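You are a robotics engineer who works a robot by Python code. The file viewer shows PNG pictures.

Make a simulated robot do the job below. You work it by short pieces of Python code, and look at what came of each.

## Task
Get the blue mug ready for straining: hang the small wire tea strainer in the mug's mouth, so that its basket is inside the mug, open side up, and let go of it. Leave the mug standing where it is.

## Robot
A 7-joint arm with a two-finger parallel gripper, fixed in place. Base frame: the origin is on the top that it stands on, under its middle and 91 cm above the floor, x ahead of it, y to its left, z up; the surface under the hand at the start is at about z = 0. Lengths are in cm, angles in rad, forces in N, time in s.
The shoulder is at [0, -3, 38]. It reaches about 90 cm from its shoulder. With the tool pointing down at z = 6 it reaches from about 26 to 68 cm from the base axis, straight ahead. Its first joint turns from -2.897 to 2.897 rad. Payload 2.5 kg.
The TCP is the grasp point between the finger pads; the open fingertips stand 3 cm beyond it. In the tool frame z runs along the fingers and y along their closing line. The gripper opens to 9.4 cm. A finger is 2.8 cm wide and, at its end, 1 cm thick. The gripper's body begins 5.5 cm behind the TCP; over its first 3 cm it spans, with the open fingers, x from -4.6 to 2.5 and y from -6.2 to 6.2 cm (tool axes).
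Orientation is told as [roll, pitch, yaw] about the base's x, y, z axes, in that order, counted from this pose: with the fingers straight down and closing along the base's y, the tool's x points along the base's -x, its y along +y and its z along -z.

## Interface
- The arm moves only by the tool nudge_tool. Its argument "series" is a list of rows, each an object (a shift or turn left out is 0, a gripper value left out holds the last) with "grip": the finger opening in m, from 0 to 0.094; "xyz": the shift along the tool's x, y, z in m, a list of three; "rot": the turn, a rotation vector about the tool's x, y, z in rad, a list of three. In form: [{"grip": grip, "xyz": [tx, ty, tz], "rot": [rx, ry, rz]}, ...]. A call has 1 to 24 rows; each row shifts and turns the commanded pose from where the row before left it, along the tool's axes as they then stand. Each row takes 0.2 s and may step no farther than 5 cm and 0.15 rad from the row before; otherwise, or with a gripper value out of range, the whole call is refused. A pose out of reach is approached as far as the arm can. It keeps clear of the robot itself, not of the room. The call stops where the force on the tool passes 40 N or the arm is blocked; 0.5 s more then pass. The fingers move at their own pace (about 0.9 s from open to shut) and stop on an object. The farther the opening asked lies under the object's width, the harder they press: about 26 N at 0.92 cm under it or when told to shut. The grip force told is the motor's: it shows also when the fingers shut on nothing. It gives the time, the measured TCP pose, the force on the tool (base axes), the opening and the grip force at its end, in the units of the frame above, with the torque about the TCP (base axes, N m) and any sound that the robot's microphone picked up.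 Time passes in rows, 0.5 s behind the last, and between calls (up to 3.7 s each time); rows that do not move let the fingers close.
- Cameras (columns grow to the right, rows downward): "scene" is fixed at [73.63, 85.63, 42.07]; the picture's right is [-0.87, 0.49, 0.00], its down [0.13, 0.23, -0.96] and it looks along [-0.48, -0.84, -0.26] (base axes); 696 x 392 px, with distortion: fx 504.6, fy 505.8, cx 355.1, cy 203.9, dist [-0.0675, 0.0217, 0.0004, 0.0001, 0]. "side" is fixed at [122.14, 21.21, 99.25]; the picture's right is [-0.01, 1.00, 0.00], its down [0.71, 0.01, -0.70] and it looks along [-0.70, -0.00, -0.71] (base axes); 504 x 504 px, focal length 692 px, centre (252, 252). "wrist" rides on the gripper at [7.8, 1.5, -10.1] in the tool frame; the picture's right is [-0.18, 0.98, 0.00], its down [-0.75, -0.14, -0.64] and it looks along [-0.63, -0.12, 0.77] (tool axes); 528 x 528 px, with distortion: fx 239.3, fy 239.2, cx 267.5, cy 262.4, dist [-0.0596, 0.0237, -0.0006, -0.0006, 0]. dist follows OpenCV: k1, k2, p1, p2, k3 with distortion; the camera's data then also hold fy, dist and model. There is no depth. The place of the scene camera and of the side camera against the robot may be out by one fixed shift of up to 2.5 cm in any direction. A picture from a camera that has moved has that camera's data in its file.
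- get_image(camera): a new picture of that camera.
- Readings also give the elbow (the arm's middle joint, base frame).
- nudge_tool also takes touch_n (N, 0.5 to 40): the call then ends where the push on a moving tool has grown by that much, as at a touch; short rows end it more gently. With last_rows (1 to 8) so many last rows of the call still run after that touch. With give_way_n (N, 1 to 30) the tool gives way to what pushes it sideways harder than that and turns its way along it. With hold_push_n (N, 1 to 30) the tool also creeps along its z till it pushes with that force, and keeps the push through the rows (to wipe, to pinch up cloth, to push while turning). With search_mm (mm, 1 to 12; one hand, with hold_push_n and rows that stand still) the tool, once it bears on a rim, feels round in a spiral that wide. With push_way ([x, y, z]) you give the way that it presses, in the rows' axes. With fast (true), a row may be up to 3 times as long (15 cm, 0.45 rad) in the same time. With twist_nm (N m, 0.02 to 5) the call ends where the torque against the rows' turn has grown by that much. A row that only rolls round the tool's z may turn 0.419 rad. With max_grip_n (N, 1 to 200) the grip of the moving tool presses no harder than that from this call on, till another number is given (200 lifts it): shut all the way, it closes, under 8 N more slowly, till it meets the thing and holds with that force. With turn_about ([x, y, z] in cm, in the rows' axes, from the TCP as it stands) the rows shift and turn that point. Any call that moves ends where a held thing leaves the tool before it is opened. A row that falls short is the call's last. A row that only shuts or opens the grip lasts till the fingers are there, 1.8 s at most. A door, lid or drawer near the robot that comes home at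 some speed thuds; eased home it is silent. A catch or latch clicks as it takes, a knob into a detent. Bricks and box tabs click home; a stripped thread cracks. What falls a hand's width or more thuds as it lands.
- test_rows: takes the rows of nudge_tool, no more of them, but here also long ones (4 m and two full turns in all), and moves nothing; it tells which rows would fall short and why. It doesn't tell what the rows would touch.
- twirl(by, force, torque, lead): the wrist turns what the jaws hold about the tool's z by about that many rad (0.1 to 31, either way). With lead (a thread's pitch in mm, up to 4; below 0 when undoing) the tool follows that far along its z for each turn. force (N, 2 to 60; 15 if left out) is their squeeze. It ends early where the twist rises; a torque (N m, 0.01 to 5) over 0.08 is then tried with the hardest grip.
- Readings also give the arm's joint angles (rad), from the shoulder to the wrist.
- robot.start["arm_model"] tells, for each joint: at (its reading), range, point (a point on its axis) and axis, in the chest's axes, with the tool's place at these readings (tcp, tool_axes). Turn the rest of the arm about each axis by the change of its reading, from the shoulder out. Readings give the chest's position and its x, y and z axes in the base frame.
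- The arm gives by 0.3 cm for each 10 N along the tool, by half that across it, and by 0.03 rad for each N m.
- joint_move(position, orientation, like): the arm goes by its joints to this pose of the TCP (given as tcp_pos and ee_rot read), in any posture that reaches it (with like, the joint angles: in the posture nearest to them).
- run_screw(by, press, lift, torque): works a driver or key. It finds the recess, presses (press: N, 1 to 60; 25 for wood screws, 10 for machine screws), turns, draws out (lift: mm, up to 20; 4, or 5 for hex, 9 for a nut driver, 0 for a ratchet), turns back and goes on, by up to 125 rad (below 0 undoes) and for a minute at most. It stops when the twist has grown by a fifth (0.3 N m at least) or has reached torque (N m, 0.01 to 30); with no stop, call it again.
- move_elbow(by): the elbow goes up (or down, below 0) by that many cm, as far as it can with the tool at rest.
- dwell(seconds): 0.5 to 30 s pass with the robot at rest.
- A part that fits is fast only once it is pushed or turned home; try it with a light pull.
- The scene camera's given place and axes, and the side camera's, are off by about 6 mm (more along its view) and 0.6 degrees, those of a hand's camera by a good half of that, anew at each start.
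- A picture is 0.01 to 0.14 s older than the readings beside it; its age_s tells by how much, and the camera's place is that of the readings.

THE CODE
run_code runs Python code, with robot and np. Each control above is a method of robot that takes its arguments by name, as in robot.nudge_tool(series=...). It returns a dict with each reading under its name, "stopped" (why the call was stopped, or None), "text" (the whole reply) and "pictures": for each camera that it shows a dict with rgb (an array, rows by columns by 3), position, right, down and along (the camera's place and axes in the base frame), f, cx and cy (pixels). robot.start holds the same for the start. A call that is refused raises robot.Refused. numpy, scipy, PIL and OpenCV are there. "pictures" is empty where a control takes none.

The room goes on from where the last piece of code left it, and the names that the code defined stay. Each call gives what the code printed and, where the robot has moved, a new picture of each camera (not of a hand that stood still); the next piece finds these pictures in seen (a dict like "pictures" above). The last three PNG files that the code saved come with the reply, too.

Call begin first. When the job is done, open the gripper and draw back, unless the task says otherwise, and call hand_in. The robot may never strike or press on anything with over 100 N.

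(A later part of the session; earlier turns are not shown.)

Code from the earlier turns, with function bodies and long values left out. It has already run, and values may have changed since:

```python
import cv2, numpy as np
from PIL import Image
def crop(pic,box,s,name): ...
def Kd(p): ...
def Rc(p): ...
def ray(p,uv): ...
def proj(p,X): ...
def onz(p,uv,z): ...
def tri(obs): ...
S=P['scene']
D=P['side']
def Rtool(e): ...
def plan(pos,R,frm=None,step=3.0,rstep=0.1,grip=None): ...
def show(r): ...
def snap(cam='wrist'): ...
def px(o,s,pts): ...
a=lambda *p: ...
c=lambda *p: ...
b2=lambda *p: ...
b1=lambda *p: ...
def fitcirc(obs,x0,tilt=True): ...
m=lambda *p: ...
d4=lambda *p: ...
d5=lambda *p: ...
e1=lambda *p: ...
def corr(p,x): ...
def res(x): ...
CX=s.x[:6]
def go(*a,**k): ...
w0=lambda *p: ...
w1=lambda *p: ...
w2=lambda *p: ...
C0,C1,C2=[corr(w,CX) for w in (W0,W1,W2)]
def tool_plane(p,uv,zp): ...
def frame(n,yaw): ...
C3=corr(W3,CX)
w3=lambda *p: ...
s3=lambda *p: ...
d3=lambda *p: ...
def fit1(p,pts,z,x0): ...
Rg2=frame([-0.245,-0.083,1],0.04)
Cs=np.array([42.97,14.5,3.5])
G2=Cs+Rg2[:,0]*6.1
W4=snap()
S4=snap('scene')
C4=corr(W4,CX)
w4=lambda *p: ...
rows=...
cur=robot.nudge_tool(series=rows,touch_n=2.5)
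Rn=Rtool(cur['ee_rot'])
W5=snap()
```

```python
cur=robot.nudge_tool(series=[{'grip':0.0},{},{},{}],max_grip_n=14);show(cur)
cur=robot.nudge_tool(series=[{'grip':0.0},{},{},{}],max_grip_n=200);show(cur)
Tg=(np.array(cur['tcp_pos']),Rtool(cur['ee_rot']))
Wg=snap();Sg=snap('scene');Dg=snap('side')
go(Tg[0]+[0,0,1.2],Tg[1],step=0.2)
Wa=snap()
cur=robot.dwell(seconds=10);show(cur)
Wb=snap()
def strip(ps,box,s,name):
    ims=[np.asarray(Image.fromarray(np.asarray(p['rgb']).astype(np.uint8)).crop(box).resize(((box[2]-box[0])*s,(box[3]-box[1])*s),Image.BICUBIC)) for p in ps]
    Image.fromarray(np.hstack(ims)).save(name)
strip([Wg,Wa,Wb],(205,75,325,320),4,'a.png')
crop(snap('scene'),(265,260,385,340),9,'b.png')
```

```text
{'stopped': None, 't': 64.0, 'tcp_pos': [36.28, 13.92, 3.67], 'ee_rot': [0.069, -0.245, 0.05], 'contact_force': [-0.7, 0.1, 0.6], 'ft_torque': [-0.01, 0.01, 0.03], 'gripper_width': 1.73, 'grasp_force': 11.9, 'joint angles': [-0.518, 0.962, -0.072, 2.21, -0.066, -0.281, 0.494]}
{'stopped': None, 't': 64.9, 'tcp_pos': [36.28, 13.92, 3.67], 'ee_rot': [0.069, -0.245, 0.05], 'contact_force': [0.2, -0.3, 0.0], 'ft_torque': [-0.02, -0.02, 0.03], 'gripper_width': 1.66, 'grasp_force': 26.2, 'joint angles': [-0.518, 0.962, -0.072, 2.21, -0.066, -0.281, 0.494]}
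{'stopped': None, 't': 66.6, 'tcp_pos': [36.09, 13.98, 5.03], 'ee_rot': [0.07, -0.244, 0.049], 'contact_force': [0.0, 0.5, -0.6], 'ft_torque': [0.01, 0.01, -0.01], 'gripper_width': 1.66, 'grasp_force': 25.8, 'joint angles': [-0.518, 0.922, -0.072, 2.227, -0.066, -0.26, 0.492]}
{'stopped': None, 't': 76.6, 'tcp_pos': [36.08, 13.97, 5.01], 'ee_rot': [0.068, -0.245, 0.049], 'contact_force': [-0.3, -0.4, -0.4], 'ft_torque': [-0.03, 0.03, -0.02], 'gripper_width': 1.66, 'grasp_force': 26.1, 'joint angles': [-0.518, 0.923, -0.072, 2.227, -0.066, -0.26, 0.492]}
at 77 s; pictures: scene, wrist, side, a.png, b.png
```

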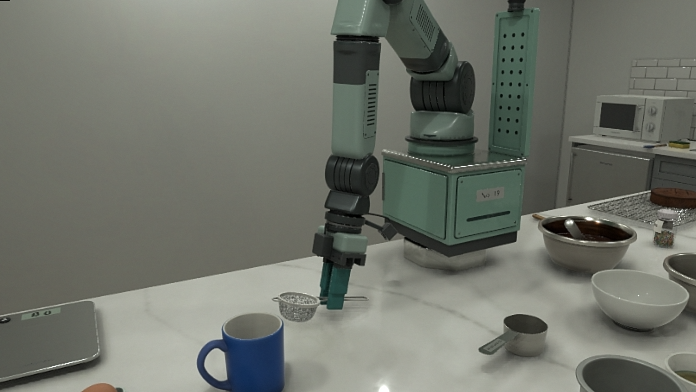

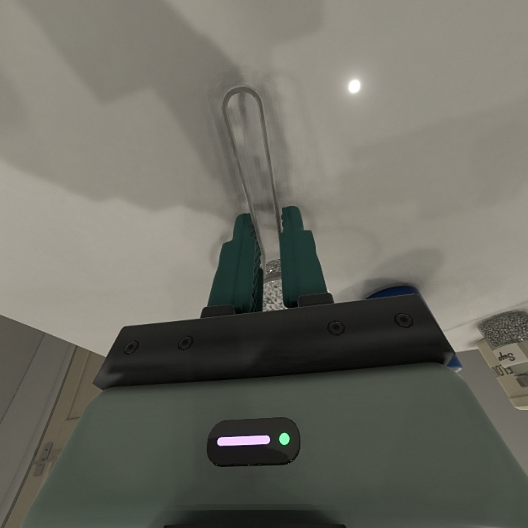

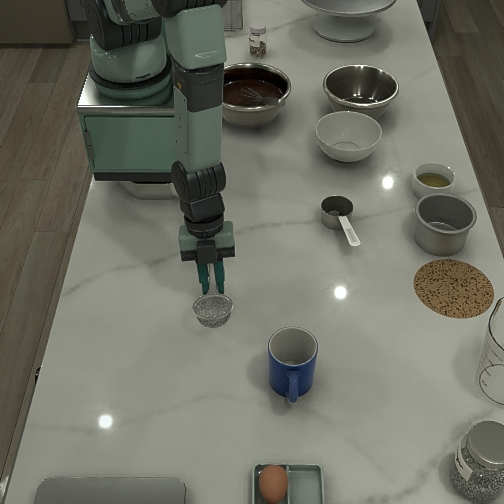

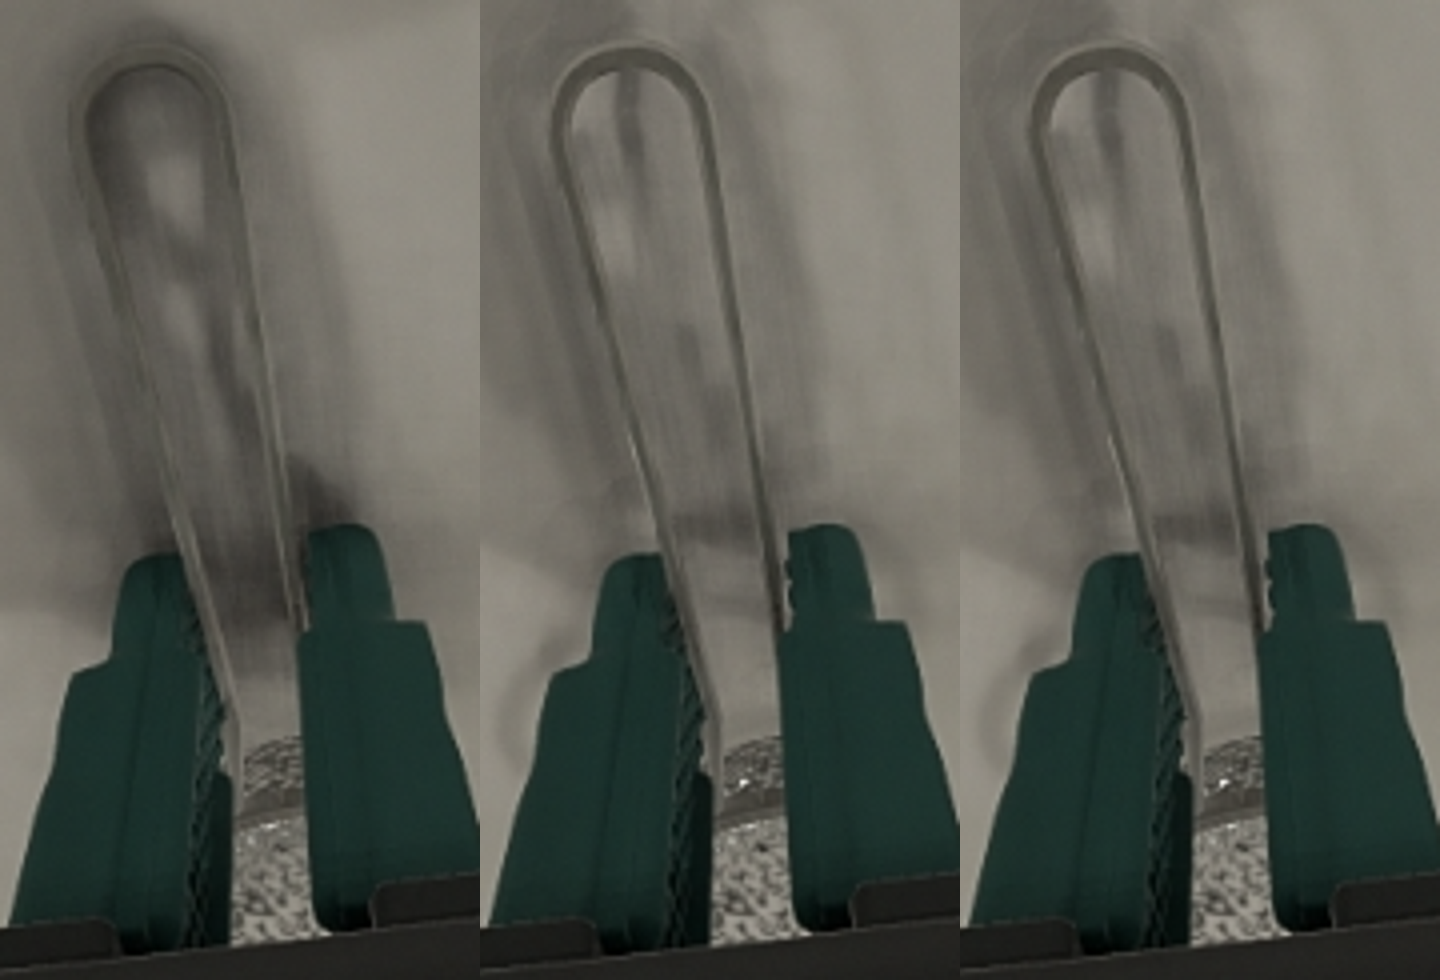

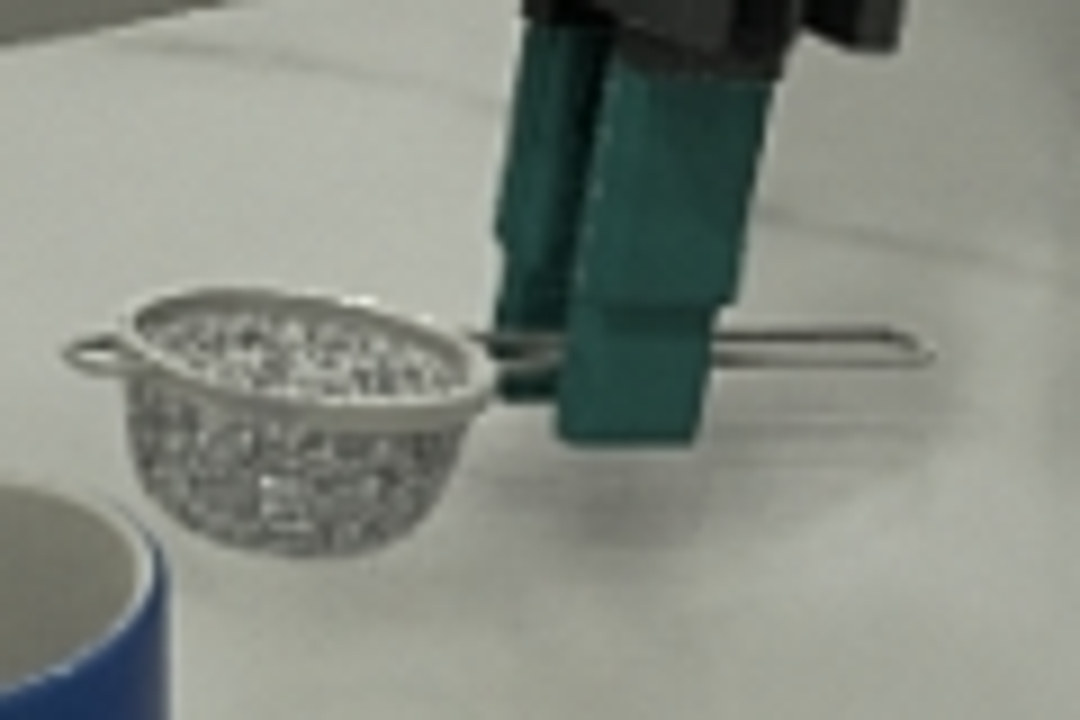

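```python
Cb=Tg[1].T@(np.array([42.95,14.42,3.5])-Tg[0]);print('basket in tool',Cb)
Rp=Rtool([0,0,0])
go([36.1,14,7.4],Rp,step=0.25,rstep=0.02)
go([38,28.1,7.4],Rp,step=0.6)
cur=robot.dwell(seconds=0.5);show(cur)
Wc=snap()
strip([Wb,Wc],(205,75,325,320),4,'a.png')
Sc=snap('scene');crop(Sc,(270,270,440,380),7,'b.png')
Dc=snap('side');crop(Dc,(255,260,335,380),9,'c.png')
```

```text
basket in tool [-6.446  0.042  1.794]
{'stopped': None, 't': 79.8, 'tcp_pos': [36.27, 13.97, 7.32], 'ee_rot': [-0.005, -0.001, 0.003], 'contact_force': [-0.7, 0.6, 0.2], 'ft_torque': [-0.03, 0.01, 0.02], 'gripper_width': 1.66, 'grasp_force': 25.8, 'joint angles': [-0.433, 0.862, 0.009, 2.087, -0.061, 0.194, 0.499]}
{'stopped': None, 't': 84.8, 'tcp_pos': [37.82, 28.12, 7.46], 'ee_rot': [0.004, -0.003, -0.007], 'contact_force': [-0.1, -0.5, -0.3], 'ft_torque': [-0.02, 0.02, -0.01], 'gripper_width': 1.66, 'grasp_force': 26.0, 'joint angles': [-0.679, 0.962, 0.016, 1.754, -0.033, 0.424, 0.724]}
{'stopped': None, 't': 85.3, 'tcp_pos': [37.82, 28.11, 7.45], 'ee_rot': [0.004, -0.003, -0.007], 'contact_force': [0.1, 0.2, -0.7], 'ft_torque': [0.01, 0.02, 0.03], 'gripper_width': 1.66, 'grasp_force': 26.0, 'joint angles': [-0.677, 0.96, 0.016, 1.756, -0.033, 0.422, 0.724]}
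at 85 s; pictures: scene, wrist, side, a.png, b.png, c.png
```

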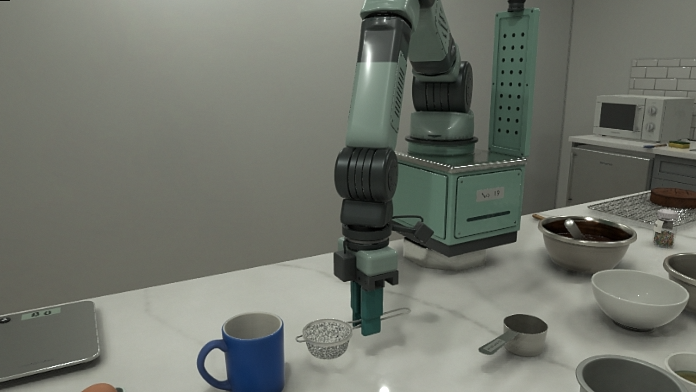

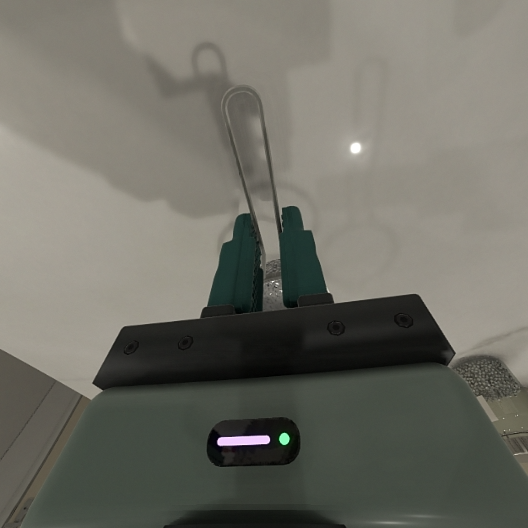

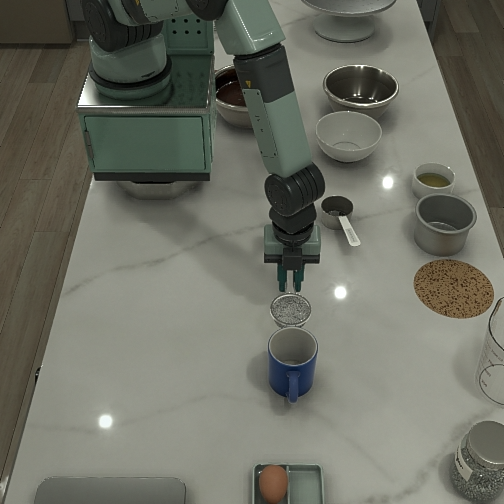

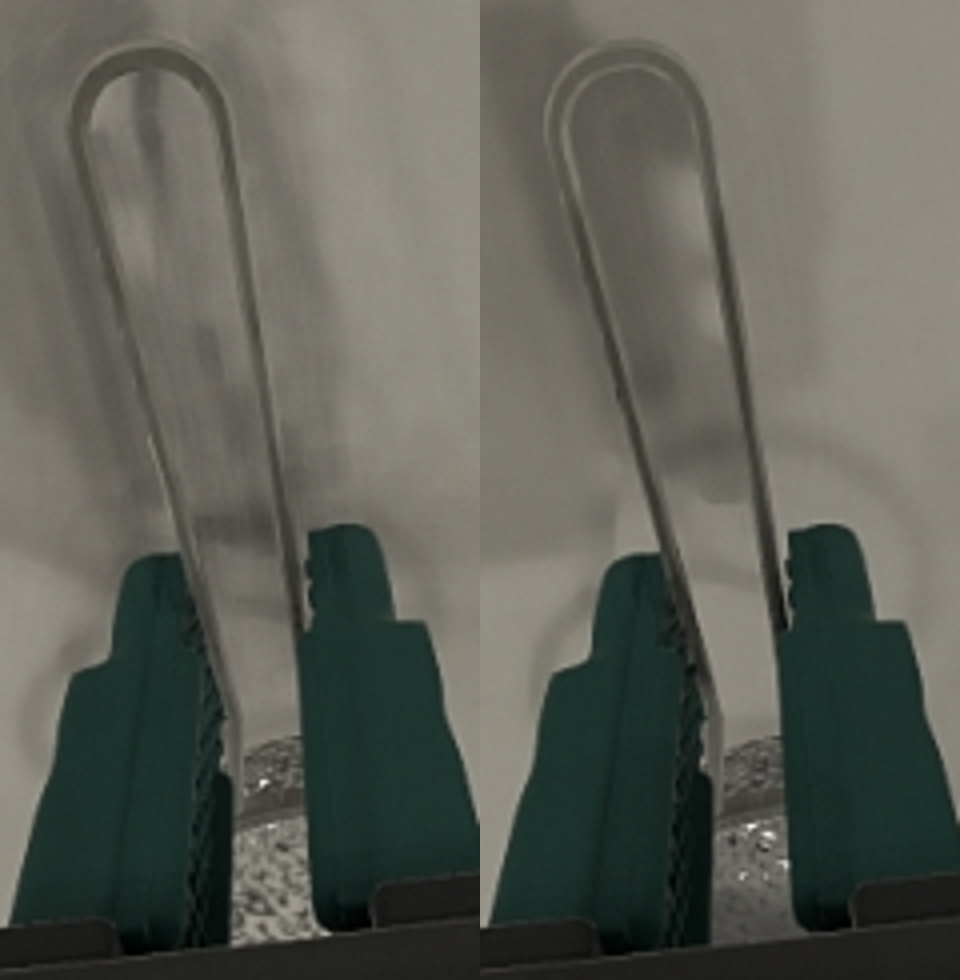

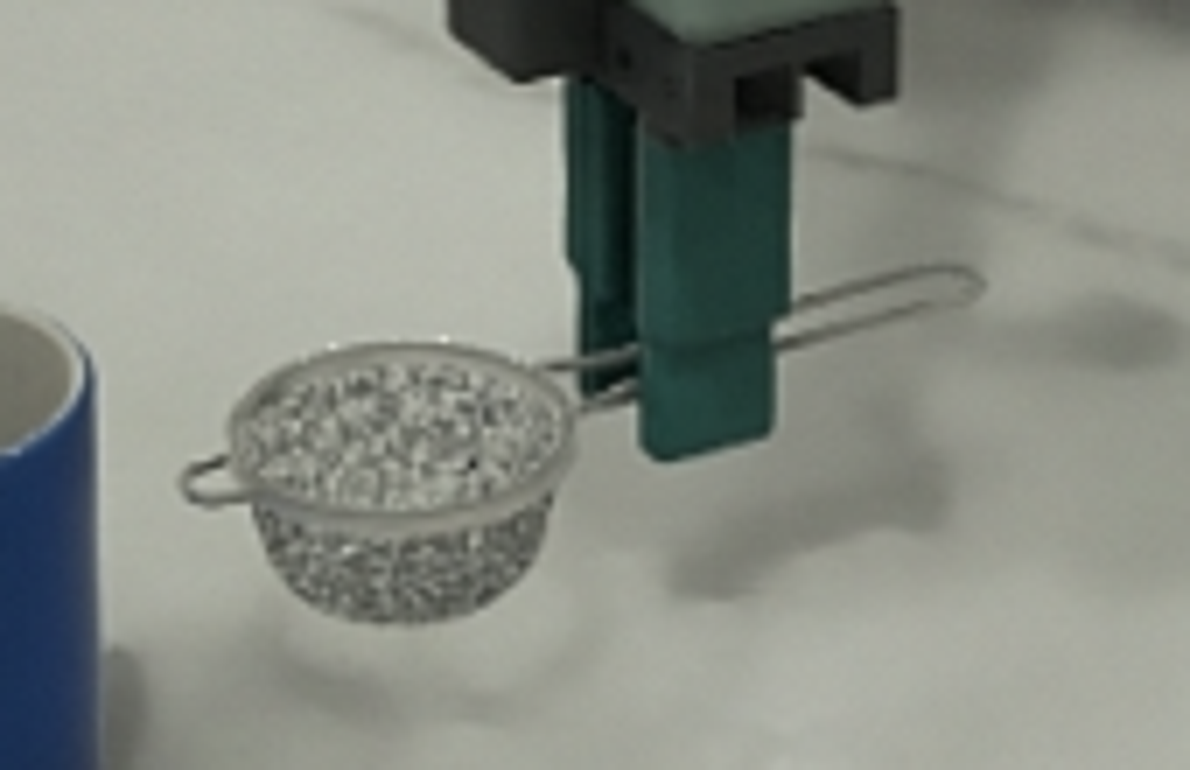

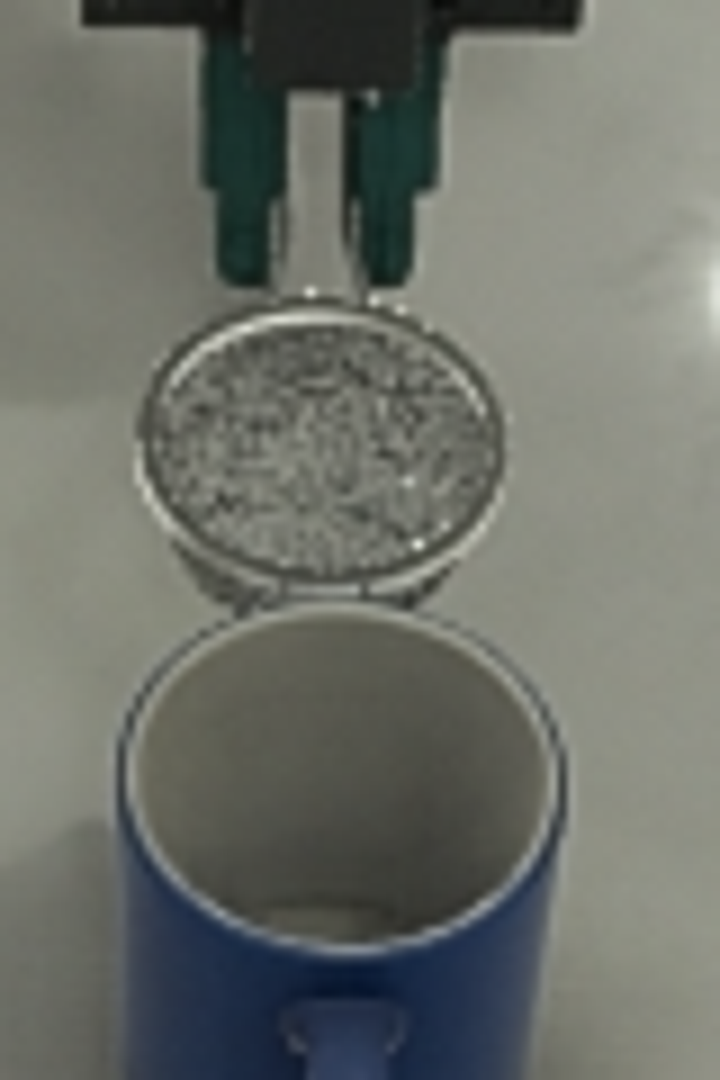

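```python
M=np.array([55.1,28.2,9.6])
T=M-Rp@Cb;print(T)
go([38,28.15,16.6],Rp,step=0.45)
go([T[0],T[1],16.6],Rp,step=0.5)
cur=robot.dwell(seconds=0.5);show(cur)
Wd=snap()
strip([Wc,Wd],(205,75,345,320),4,'a.png')
Sd=snap('scene');crop(Sd,(205,260,335,360),9,'b.png')
Dd=snap('side');crop(Dd,(255,285,335,385),10,'c.png')
```

```text
[48.654 28.158 11.394]
{'stopped': None, 't': 89.9, 'tcp_pos': [38.23, 28.21, 16.6], 'ee_rot': [-0.001, -0.001, 0.005], 'contact_force': [0.4, 0.7, -0.2], 'ft_torque': [0.02, 0.03, 0.0], 'gripper_width': 1.66, 'grasp_force': 25.4, 'joint angles': [-0.668, 0.764, 0.023, 1.777, -0.031, 0.6, 0.703]}
{'stopped': None, 't': 94.4, 'tcp_pos': [48.63, 28.14, 16.42], 'ee_rot': [-0.001, 0.002, -0.002], 'contact_force': [0.3, -0.9, 0.6], 'ft_torque': [0.02, 0.0, -0.02], 'gripper_width': 1.66, 'grasp_force': 25.7, 'joint angles': [-0.552, 0.939, 0.028, 1.389, -0.031, 0.815, 0.592]}
{'stopped': None, 't': 94.9, 'tcp_pos': [48.63, 28.13, 16.41], 'ee_rot': [-0.001, 0.0, -0.002], 'contact_force': [-0.7, 0.3, -0.4], 'ft_torque': [0.0, 0.0, 0.01], 'gripper_width': 1.66, 'grasp_force': 26.0, 'joint angles': [-0.553, 0.939, 0.028, 1.391, -0.033, 0.815, 0.593]}
at 95 s; pictures: scene, wrist, side, a.png, b.png, c.png
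```

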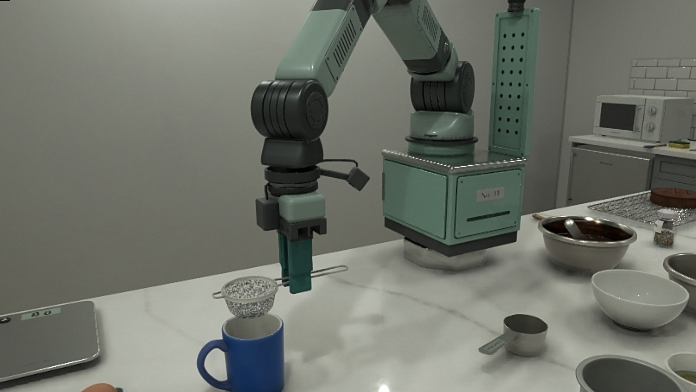

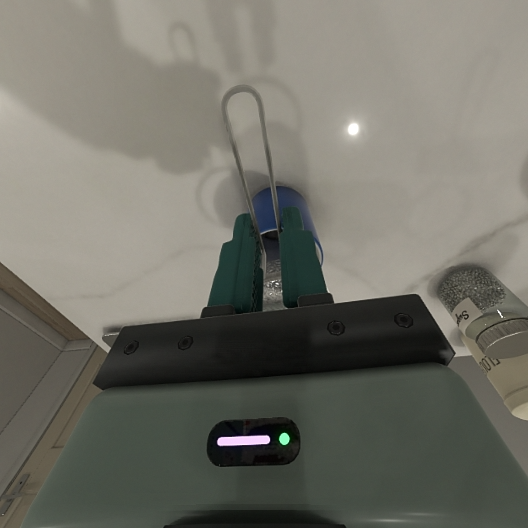

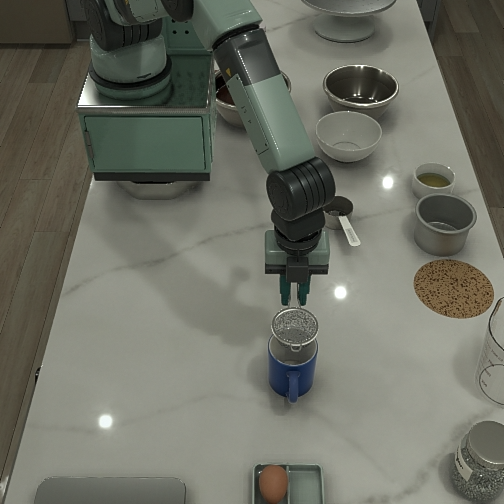

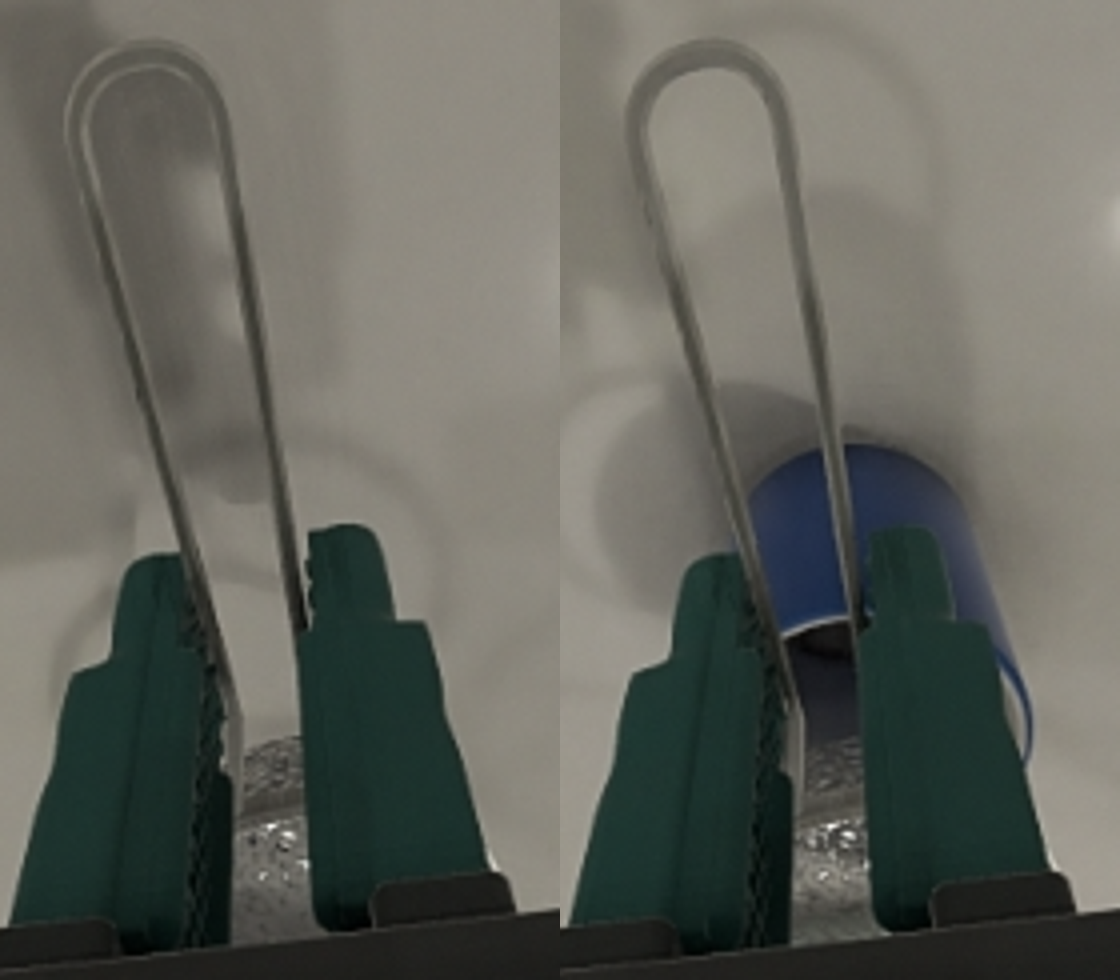

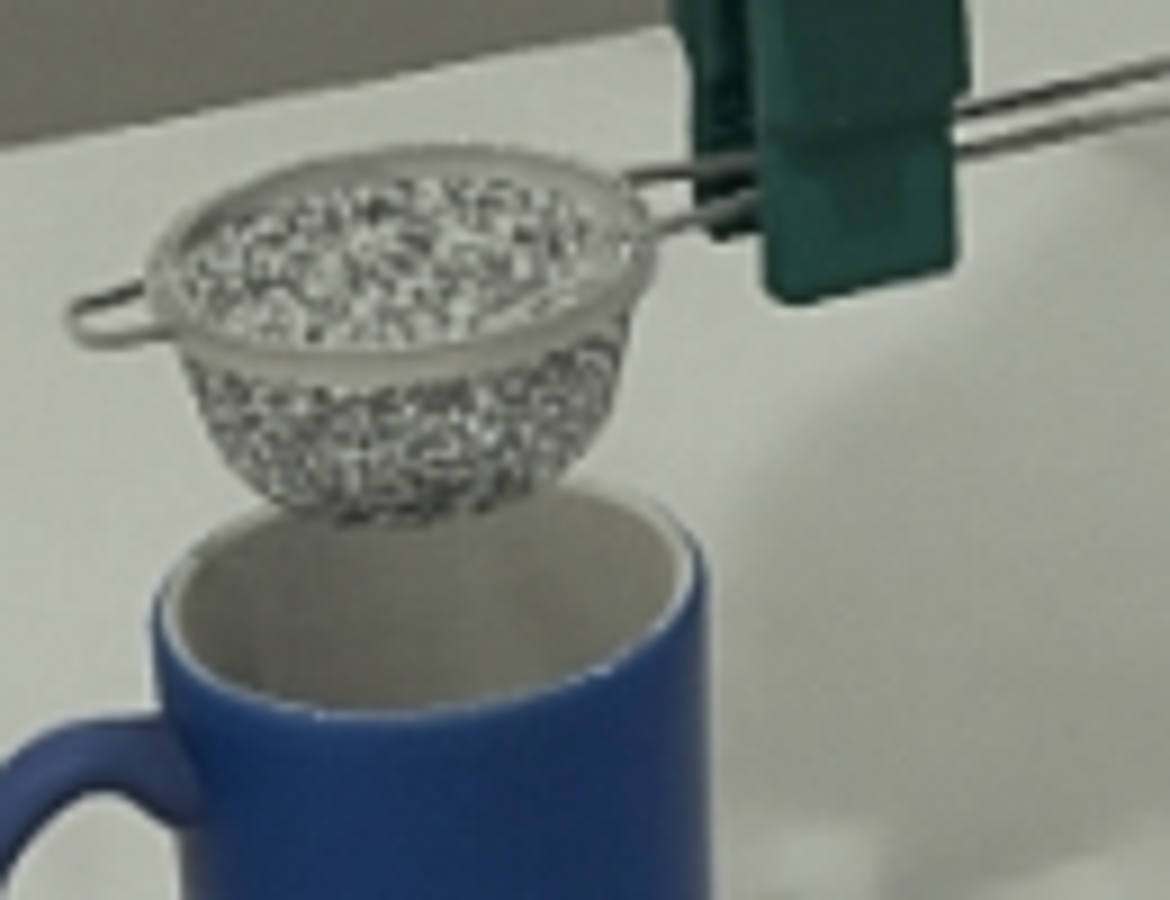

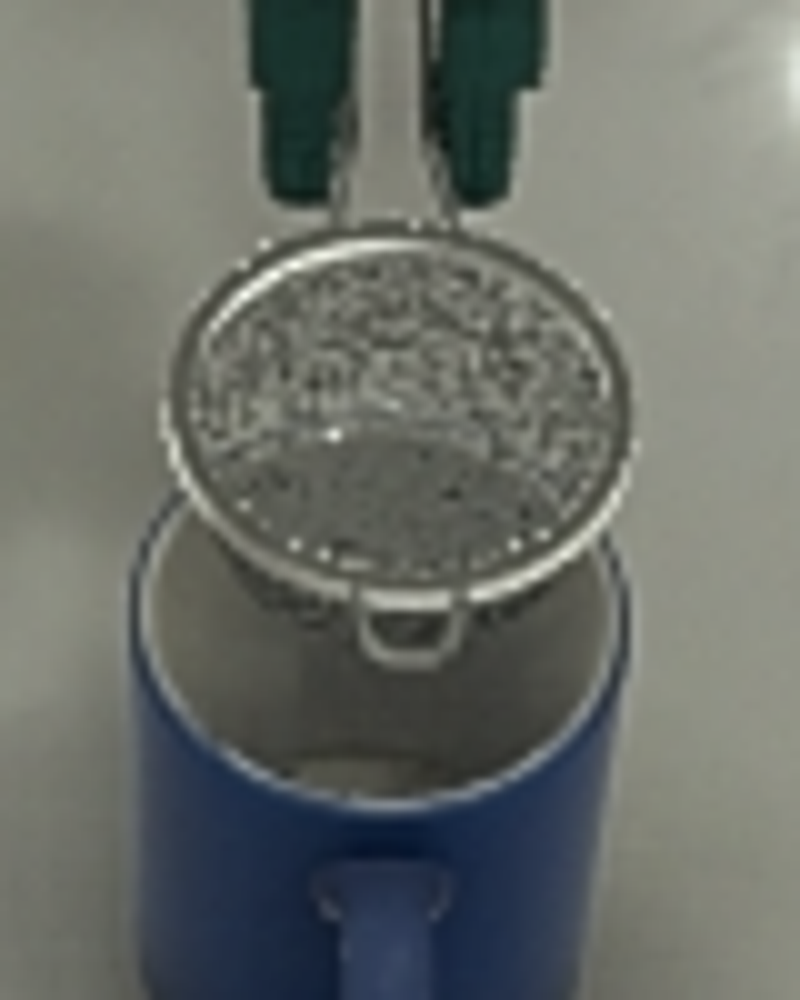

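```python
sd=lambda *p:px((205,260),9,p); dd=lambda *p:px((255,285),10,p)
Bc,e=tri([(S,sd((402,255))[0]),(D,dd((401,408))[0])]); Mc,e2=tri([(S,sd((431,598))[0]),(D,dd((382,612))[0])])
print(Bc,e,Mc,e2,Bc-Mc)
go([T[0]-0.05,T[1]-0.05,13.2],Rp,step=0.2,touch_n=2.5)
cur=robot.dwell(seconds=0.5);show(cur)
We=snap()
strip([Wd,We],(205,75,345,320),4,'a.png')
Se=snap('scene');crop(Se,(205,275,335,360),9,'b.png')
De=snap('side');crop(De,(255,295,335,385),10,'c.png')
```

```text
[55.777 27.331 15.087] [0.54, 0.54] [55.63  27.297  9.628] [0.58, 0.58] [0.147 0.033 5.459]
{'stopped': None, 't': 98.8, 'tcp_pos': [48.65, 28.29, 13.36], 'ee_rot': [-0.001, 0.0, -0.002], 'contact_force': [0.7, 0.3, -0.4], 'ft_torque': [-0.02, -0.04, 0.03], 'gripper_width': 1.66, 'grasp_force': 25.8, 'joint angles': [-0.555, 0.997, 0.026, 1.381, -0.033, 0.766, 0.595]}
{'stopped': None, 't': 99.3, 'tcp_pos': [48.65, 28.29, 13.37], 'ee_rot': [-0.001, 0.0, -0.002], 'contact_force': [0.0, 0.6, -0.5], 'ft_torque': [0.01, 0.0, 0.02], 'gripper_width': 1.66, 'grasp_force': 26.2, 'joint angles': [-0.555, 0.997, 0.026, 1.381, -0.033, 0.766, 0.595]}
at 99 s; pictures: scene, wrist, side, a.png, b.png, c.png
```

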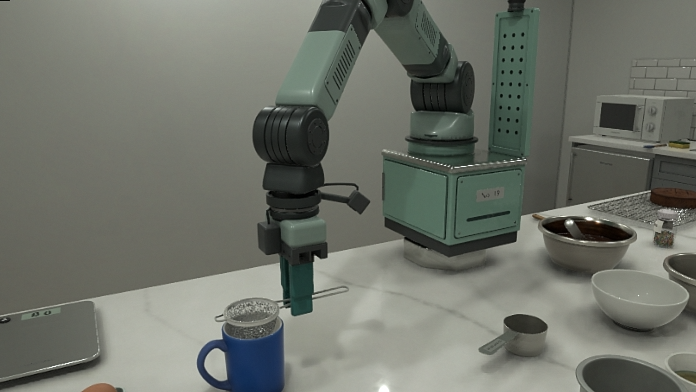

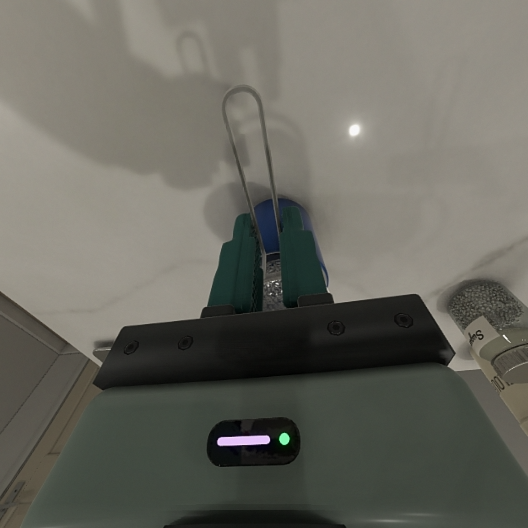

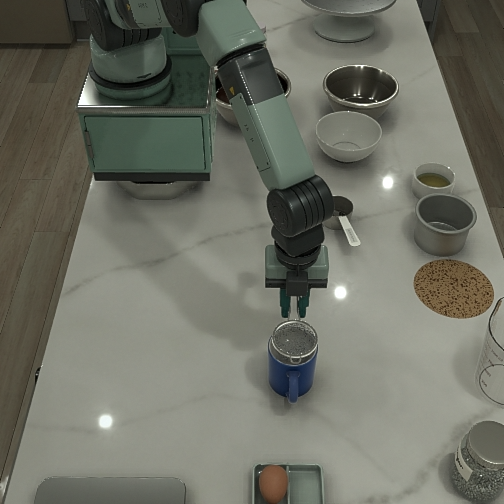

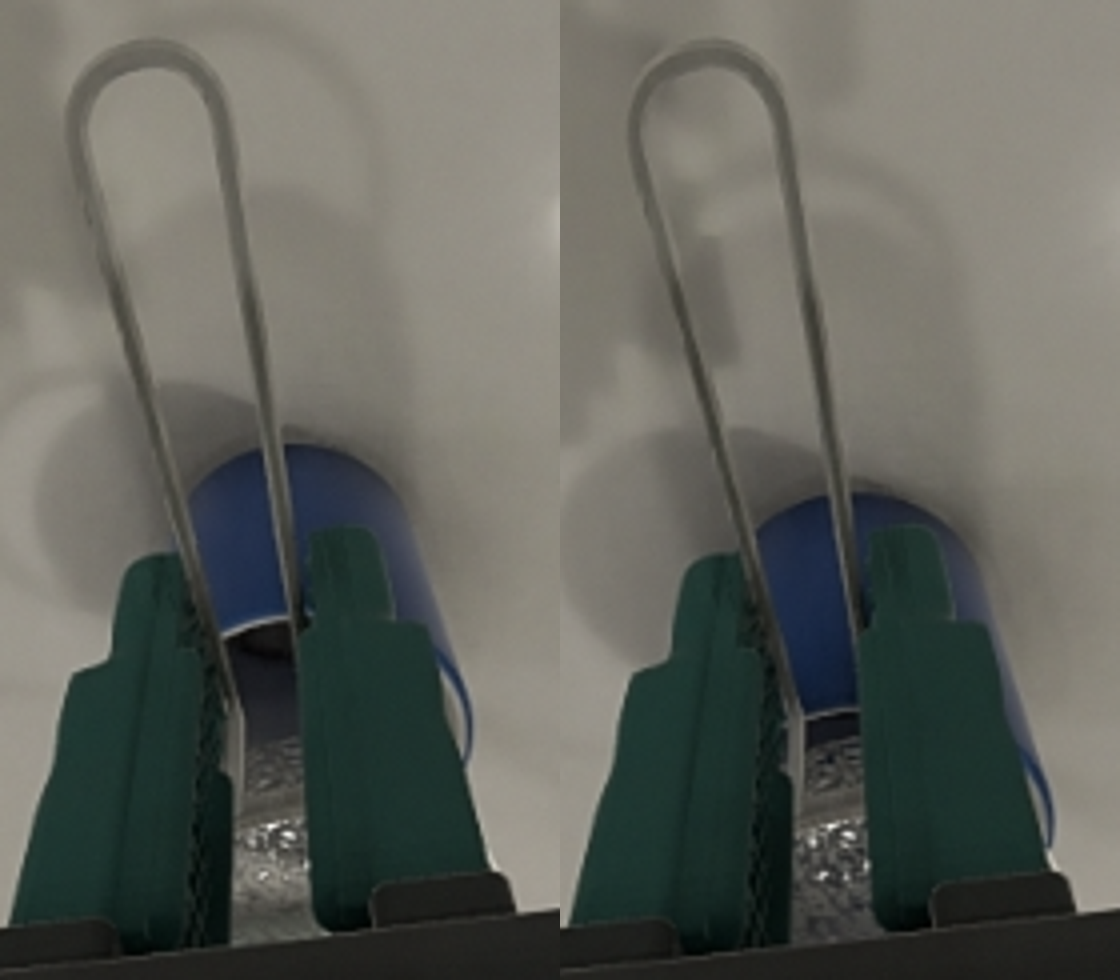

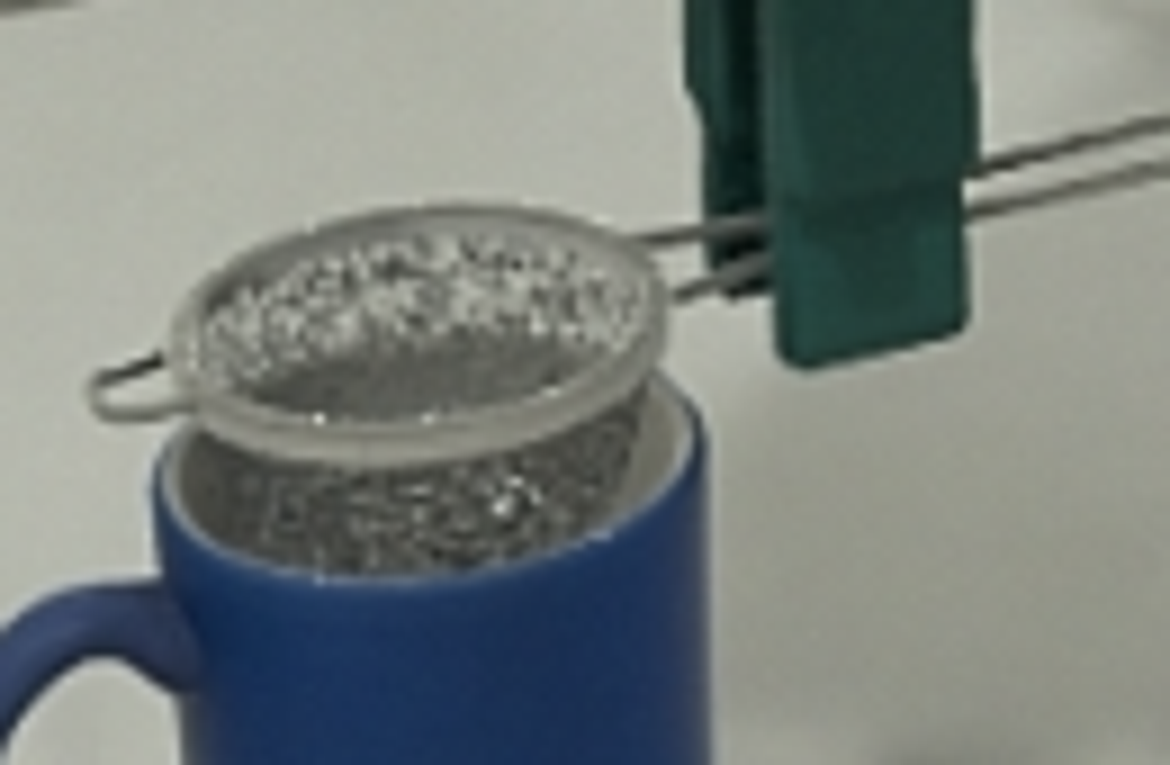

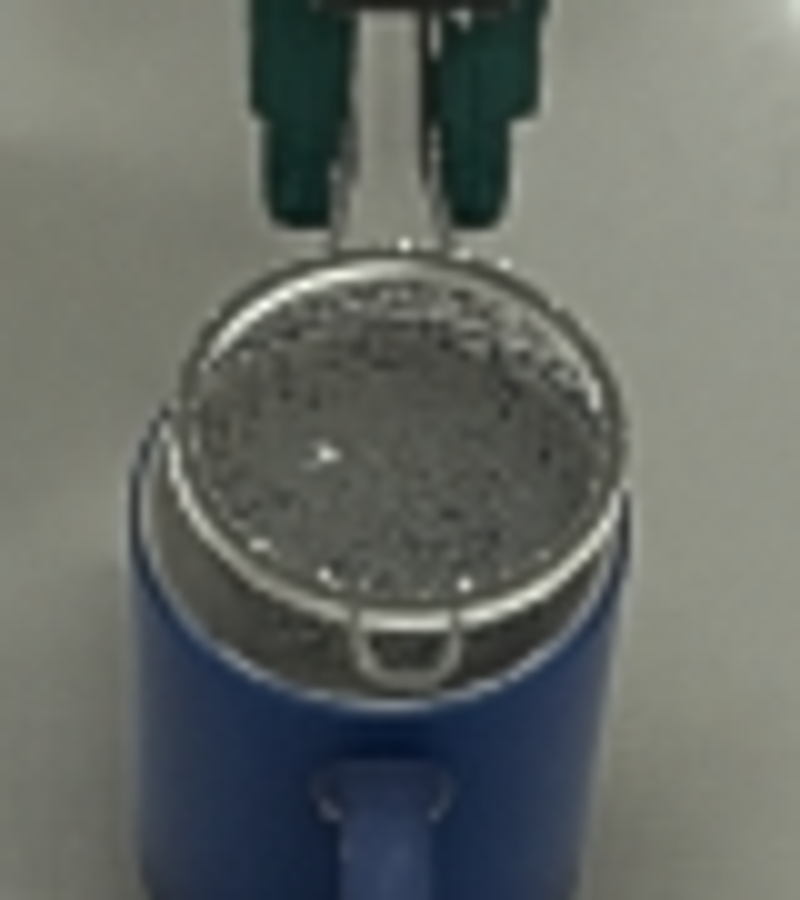

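```python
se=lambda *p:px((205,275),9,p); de=lambda *p:px((255,295),10,p)
Bc,e=tri([(S,se((416,320))[0]),(D,de((402,431))[0])]);print(Bc-Mc)
rows=[{'xyz':[0.0003,-0.0005,0.0]} for _ in range(4)]+[{'xyz':[0,0,0.0012]} for _ in range(11)]+[{},{},{}]
cur=robot.nudge_tool(series=rows,touch_n=2.0);show(cur)
Wf=snap()
strip([We,Wf],(205,75,345,320),4,'a.png')
Sf=snap('scene');crop(Sf,(205,275,335,360),9,'b.png')
Df=snap('side');crop(Df,(255,295,335,385),10,'c.png')
```

```text
[0.174 0.195 2.402]
{'stopped': None, 't': 103.1, 'tcp_pos': [48.49, 27.98, 12.13], 'ee_rot': [-0.001, 0.0, -0.002], 'contact_force': [0.2, 0.1, -0.1], 'ft_torque': [0.03, 0.02, 0.02], 'gripper_width': 1.66, 'grasp_force': 26.0, 'joint angles': [-0.553, 1.014, 0.024, 1.393, -0.033, 0.738, 0.592]}
at 103 s; pictures: scene, wrist, side, a.png, b.png, c.png
```

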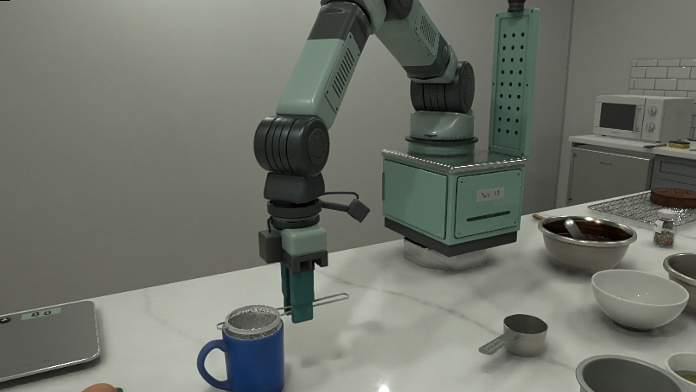

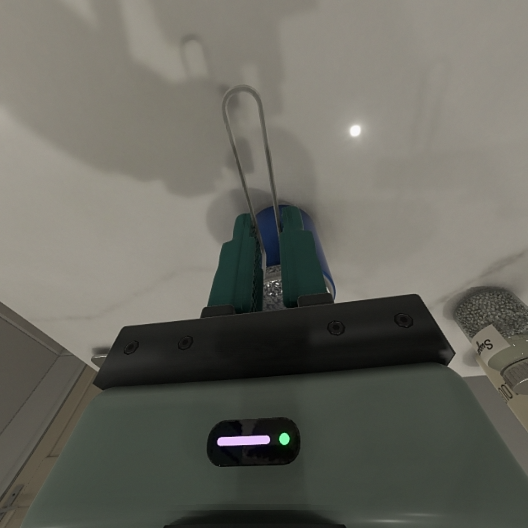

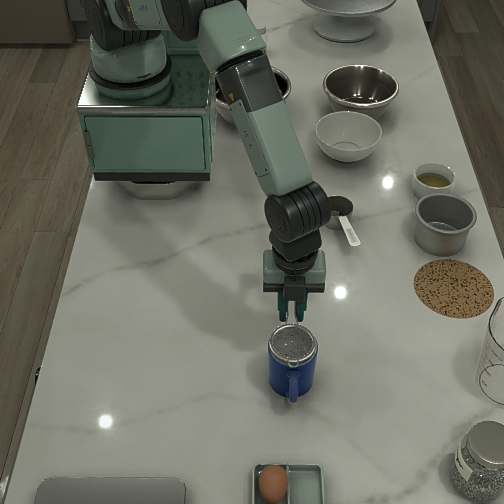

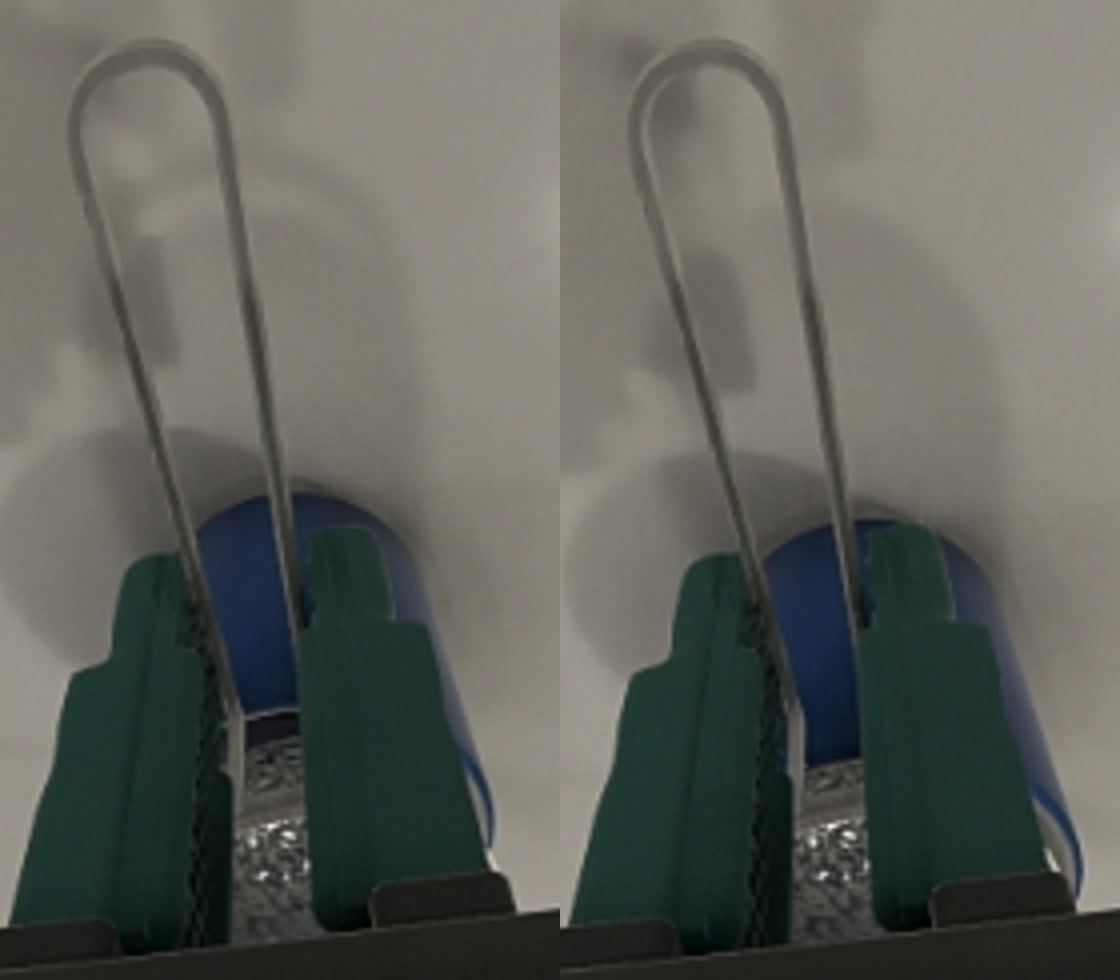

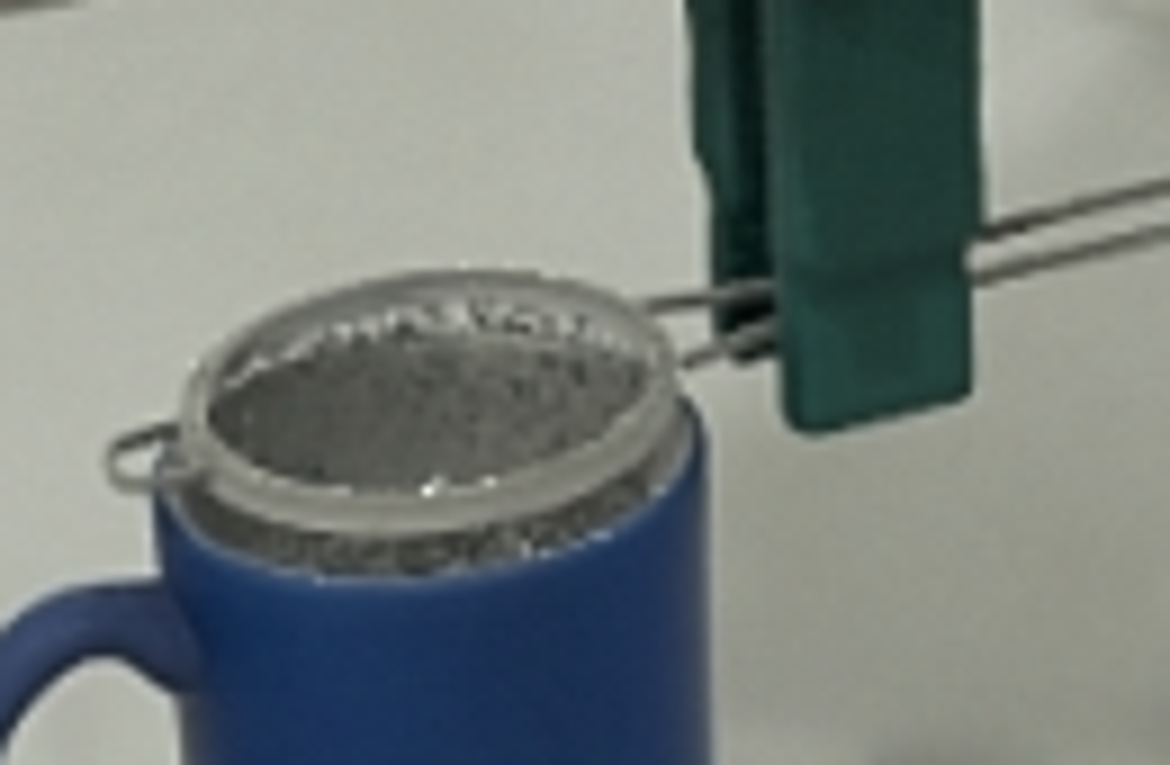

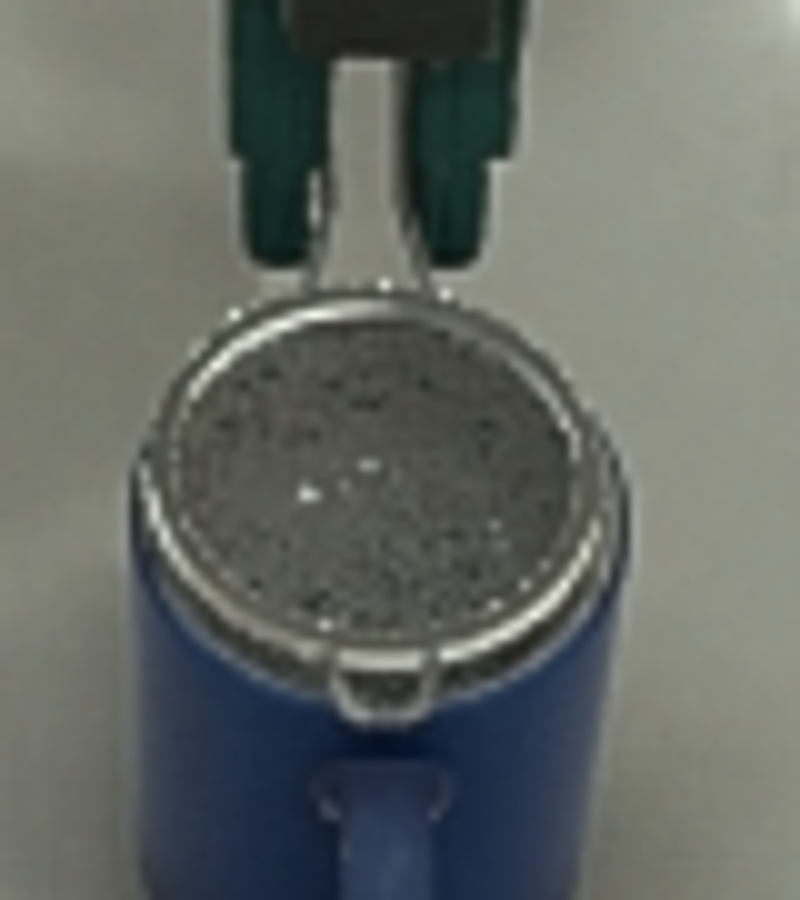

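```python
rows=[{'xyz':[-0.0001,0.0003,0.0]} for _ in range(3)]+[{'xyz':[0,0,0.0005]} for _ in range(16)]+[{},{},{}]
cur=robot.nudge_tool(series=rows,touch_n=1.8);show(cur)
Wh=snap()
strip([Wf,Wh],(205,75,345,320),4,'a.png')
Sh=snap('scene');crop(Sh,(205,275,335,360),9,'b.png')
Dh=snap('side');crop(Dh,(255,295,335,385),10,'c.png')
```

```text
{'stopped': "stopped in row 19: the force on the tool changed by as much as was asked; the commanded pose now lies on the row's line, as far along as the tool got", 't': 107.3, 'tcp_pos': [48.64, 27.96, 11.31], 'ee_rot': [-0.002, -0.002, -0.003], 'contact_force': [0.0, -0.9, 0.3], 'ft_torque': [0.0, -0.05, 0.01], 'gripper_width': 1.66, 'grasp_force': 25.7, 'joint angles': [-0.555, 1.031, 0.023, 1.381, -0.033, 0.73, 0.593]}
at 107 s; pictures: scene, wrist, side, a.png, b.png, c.png
```

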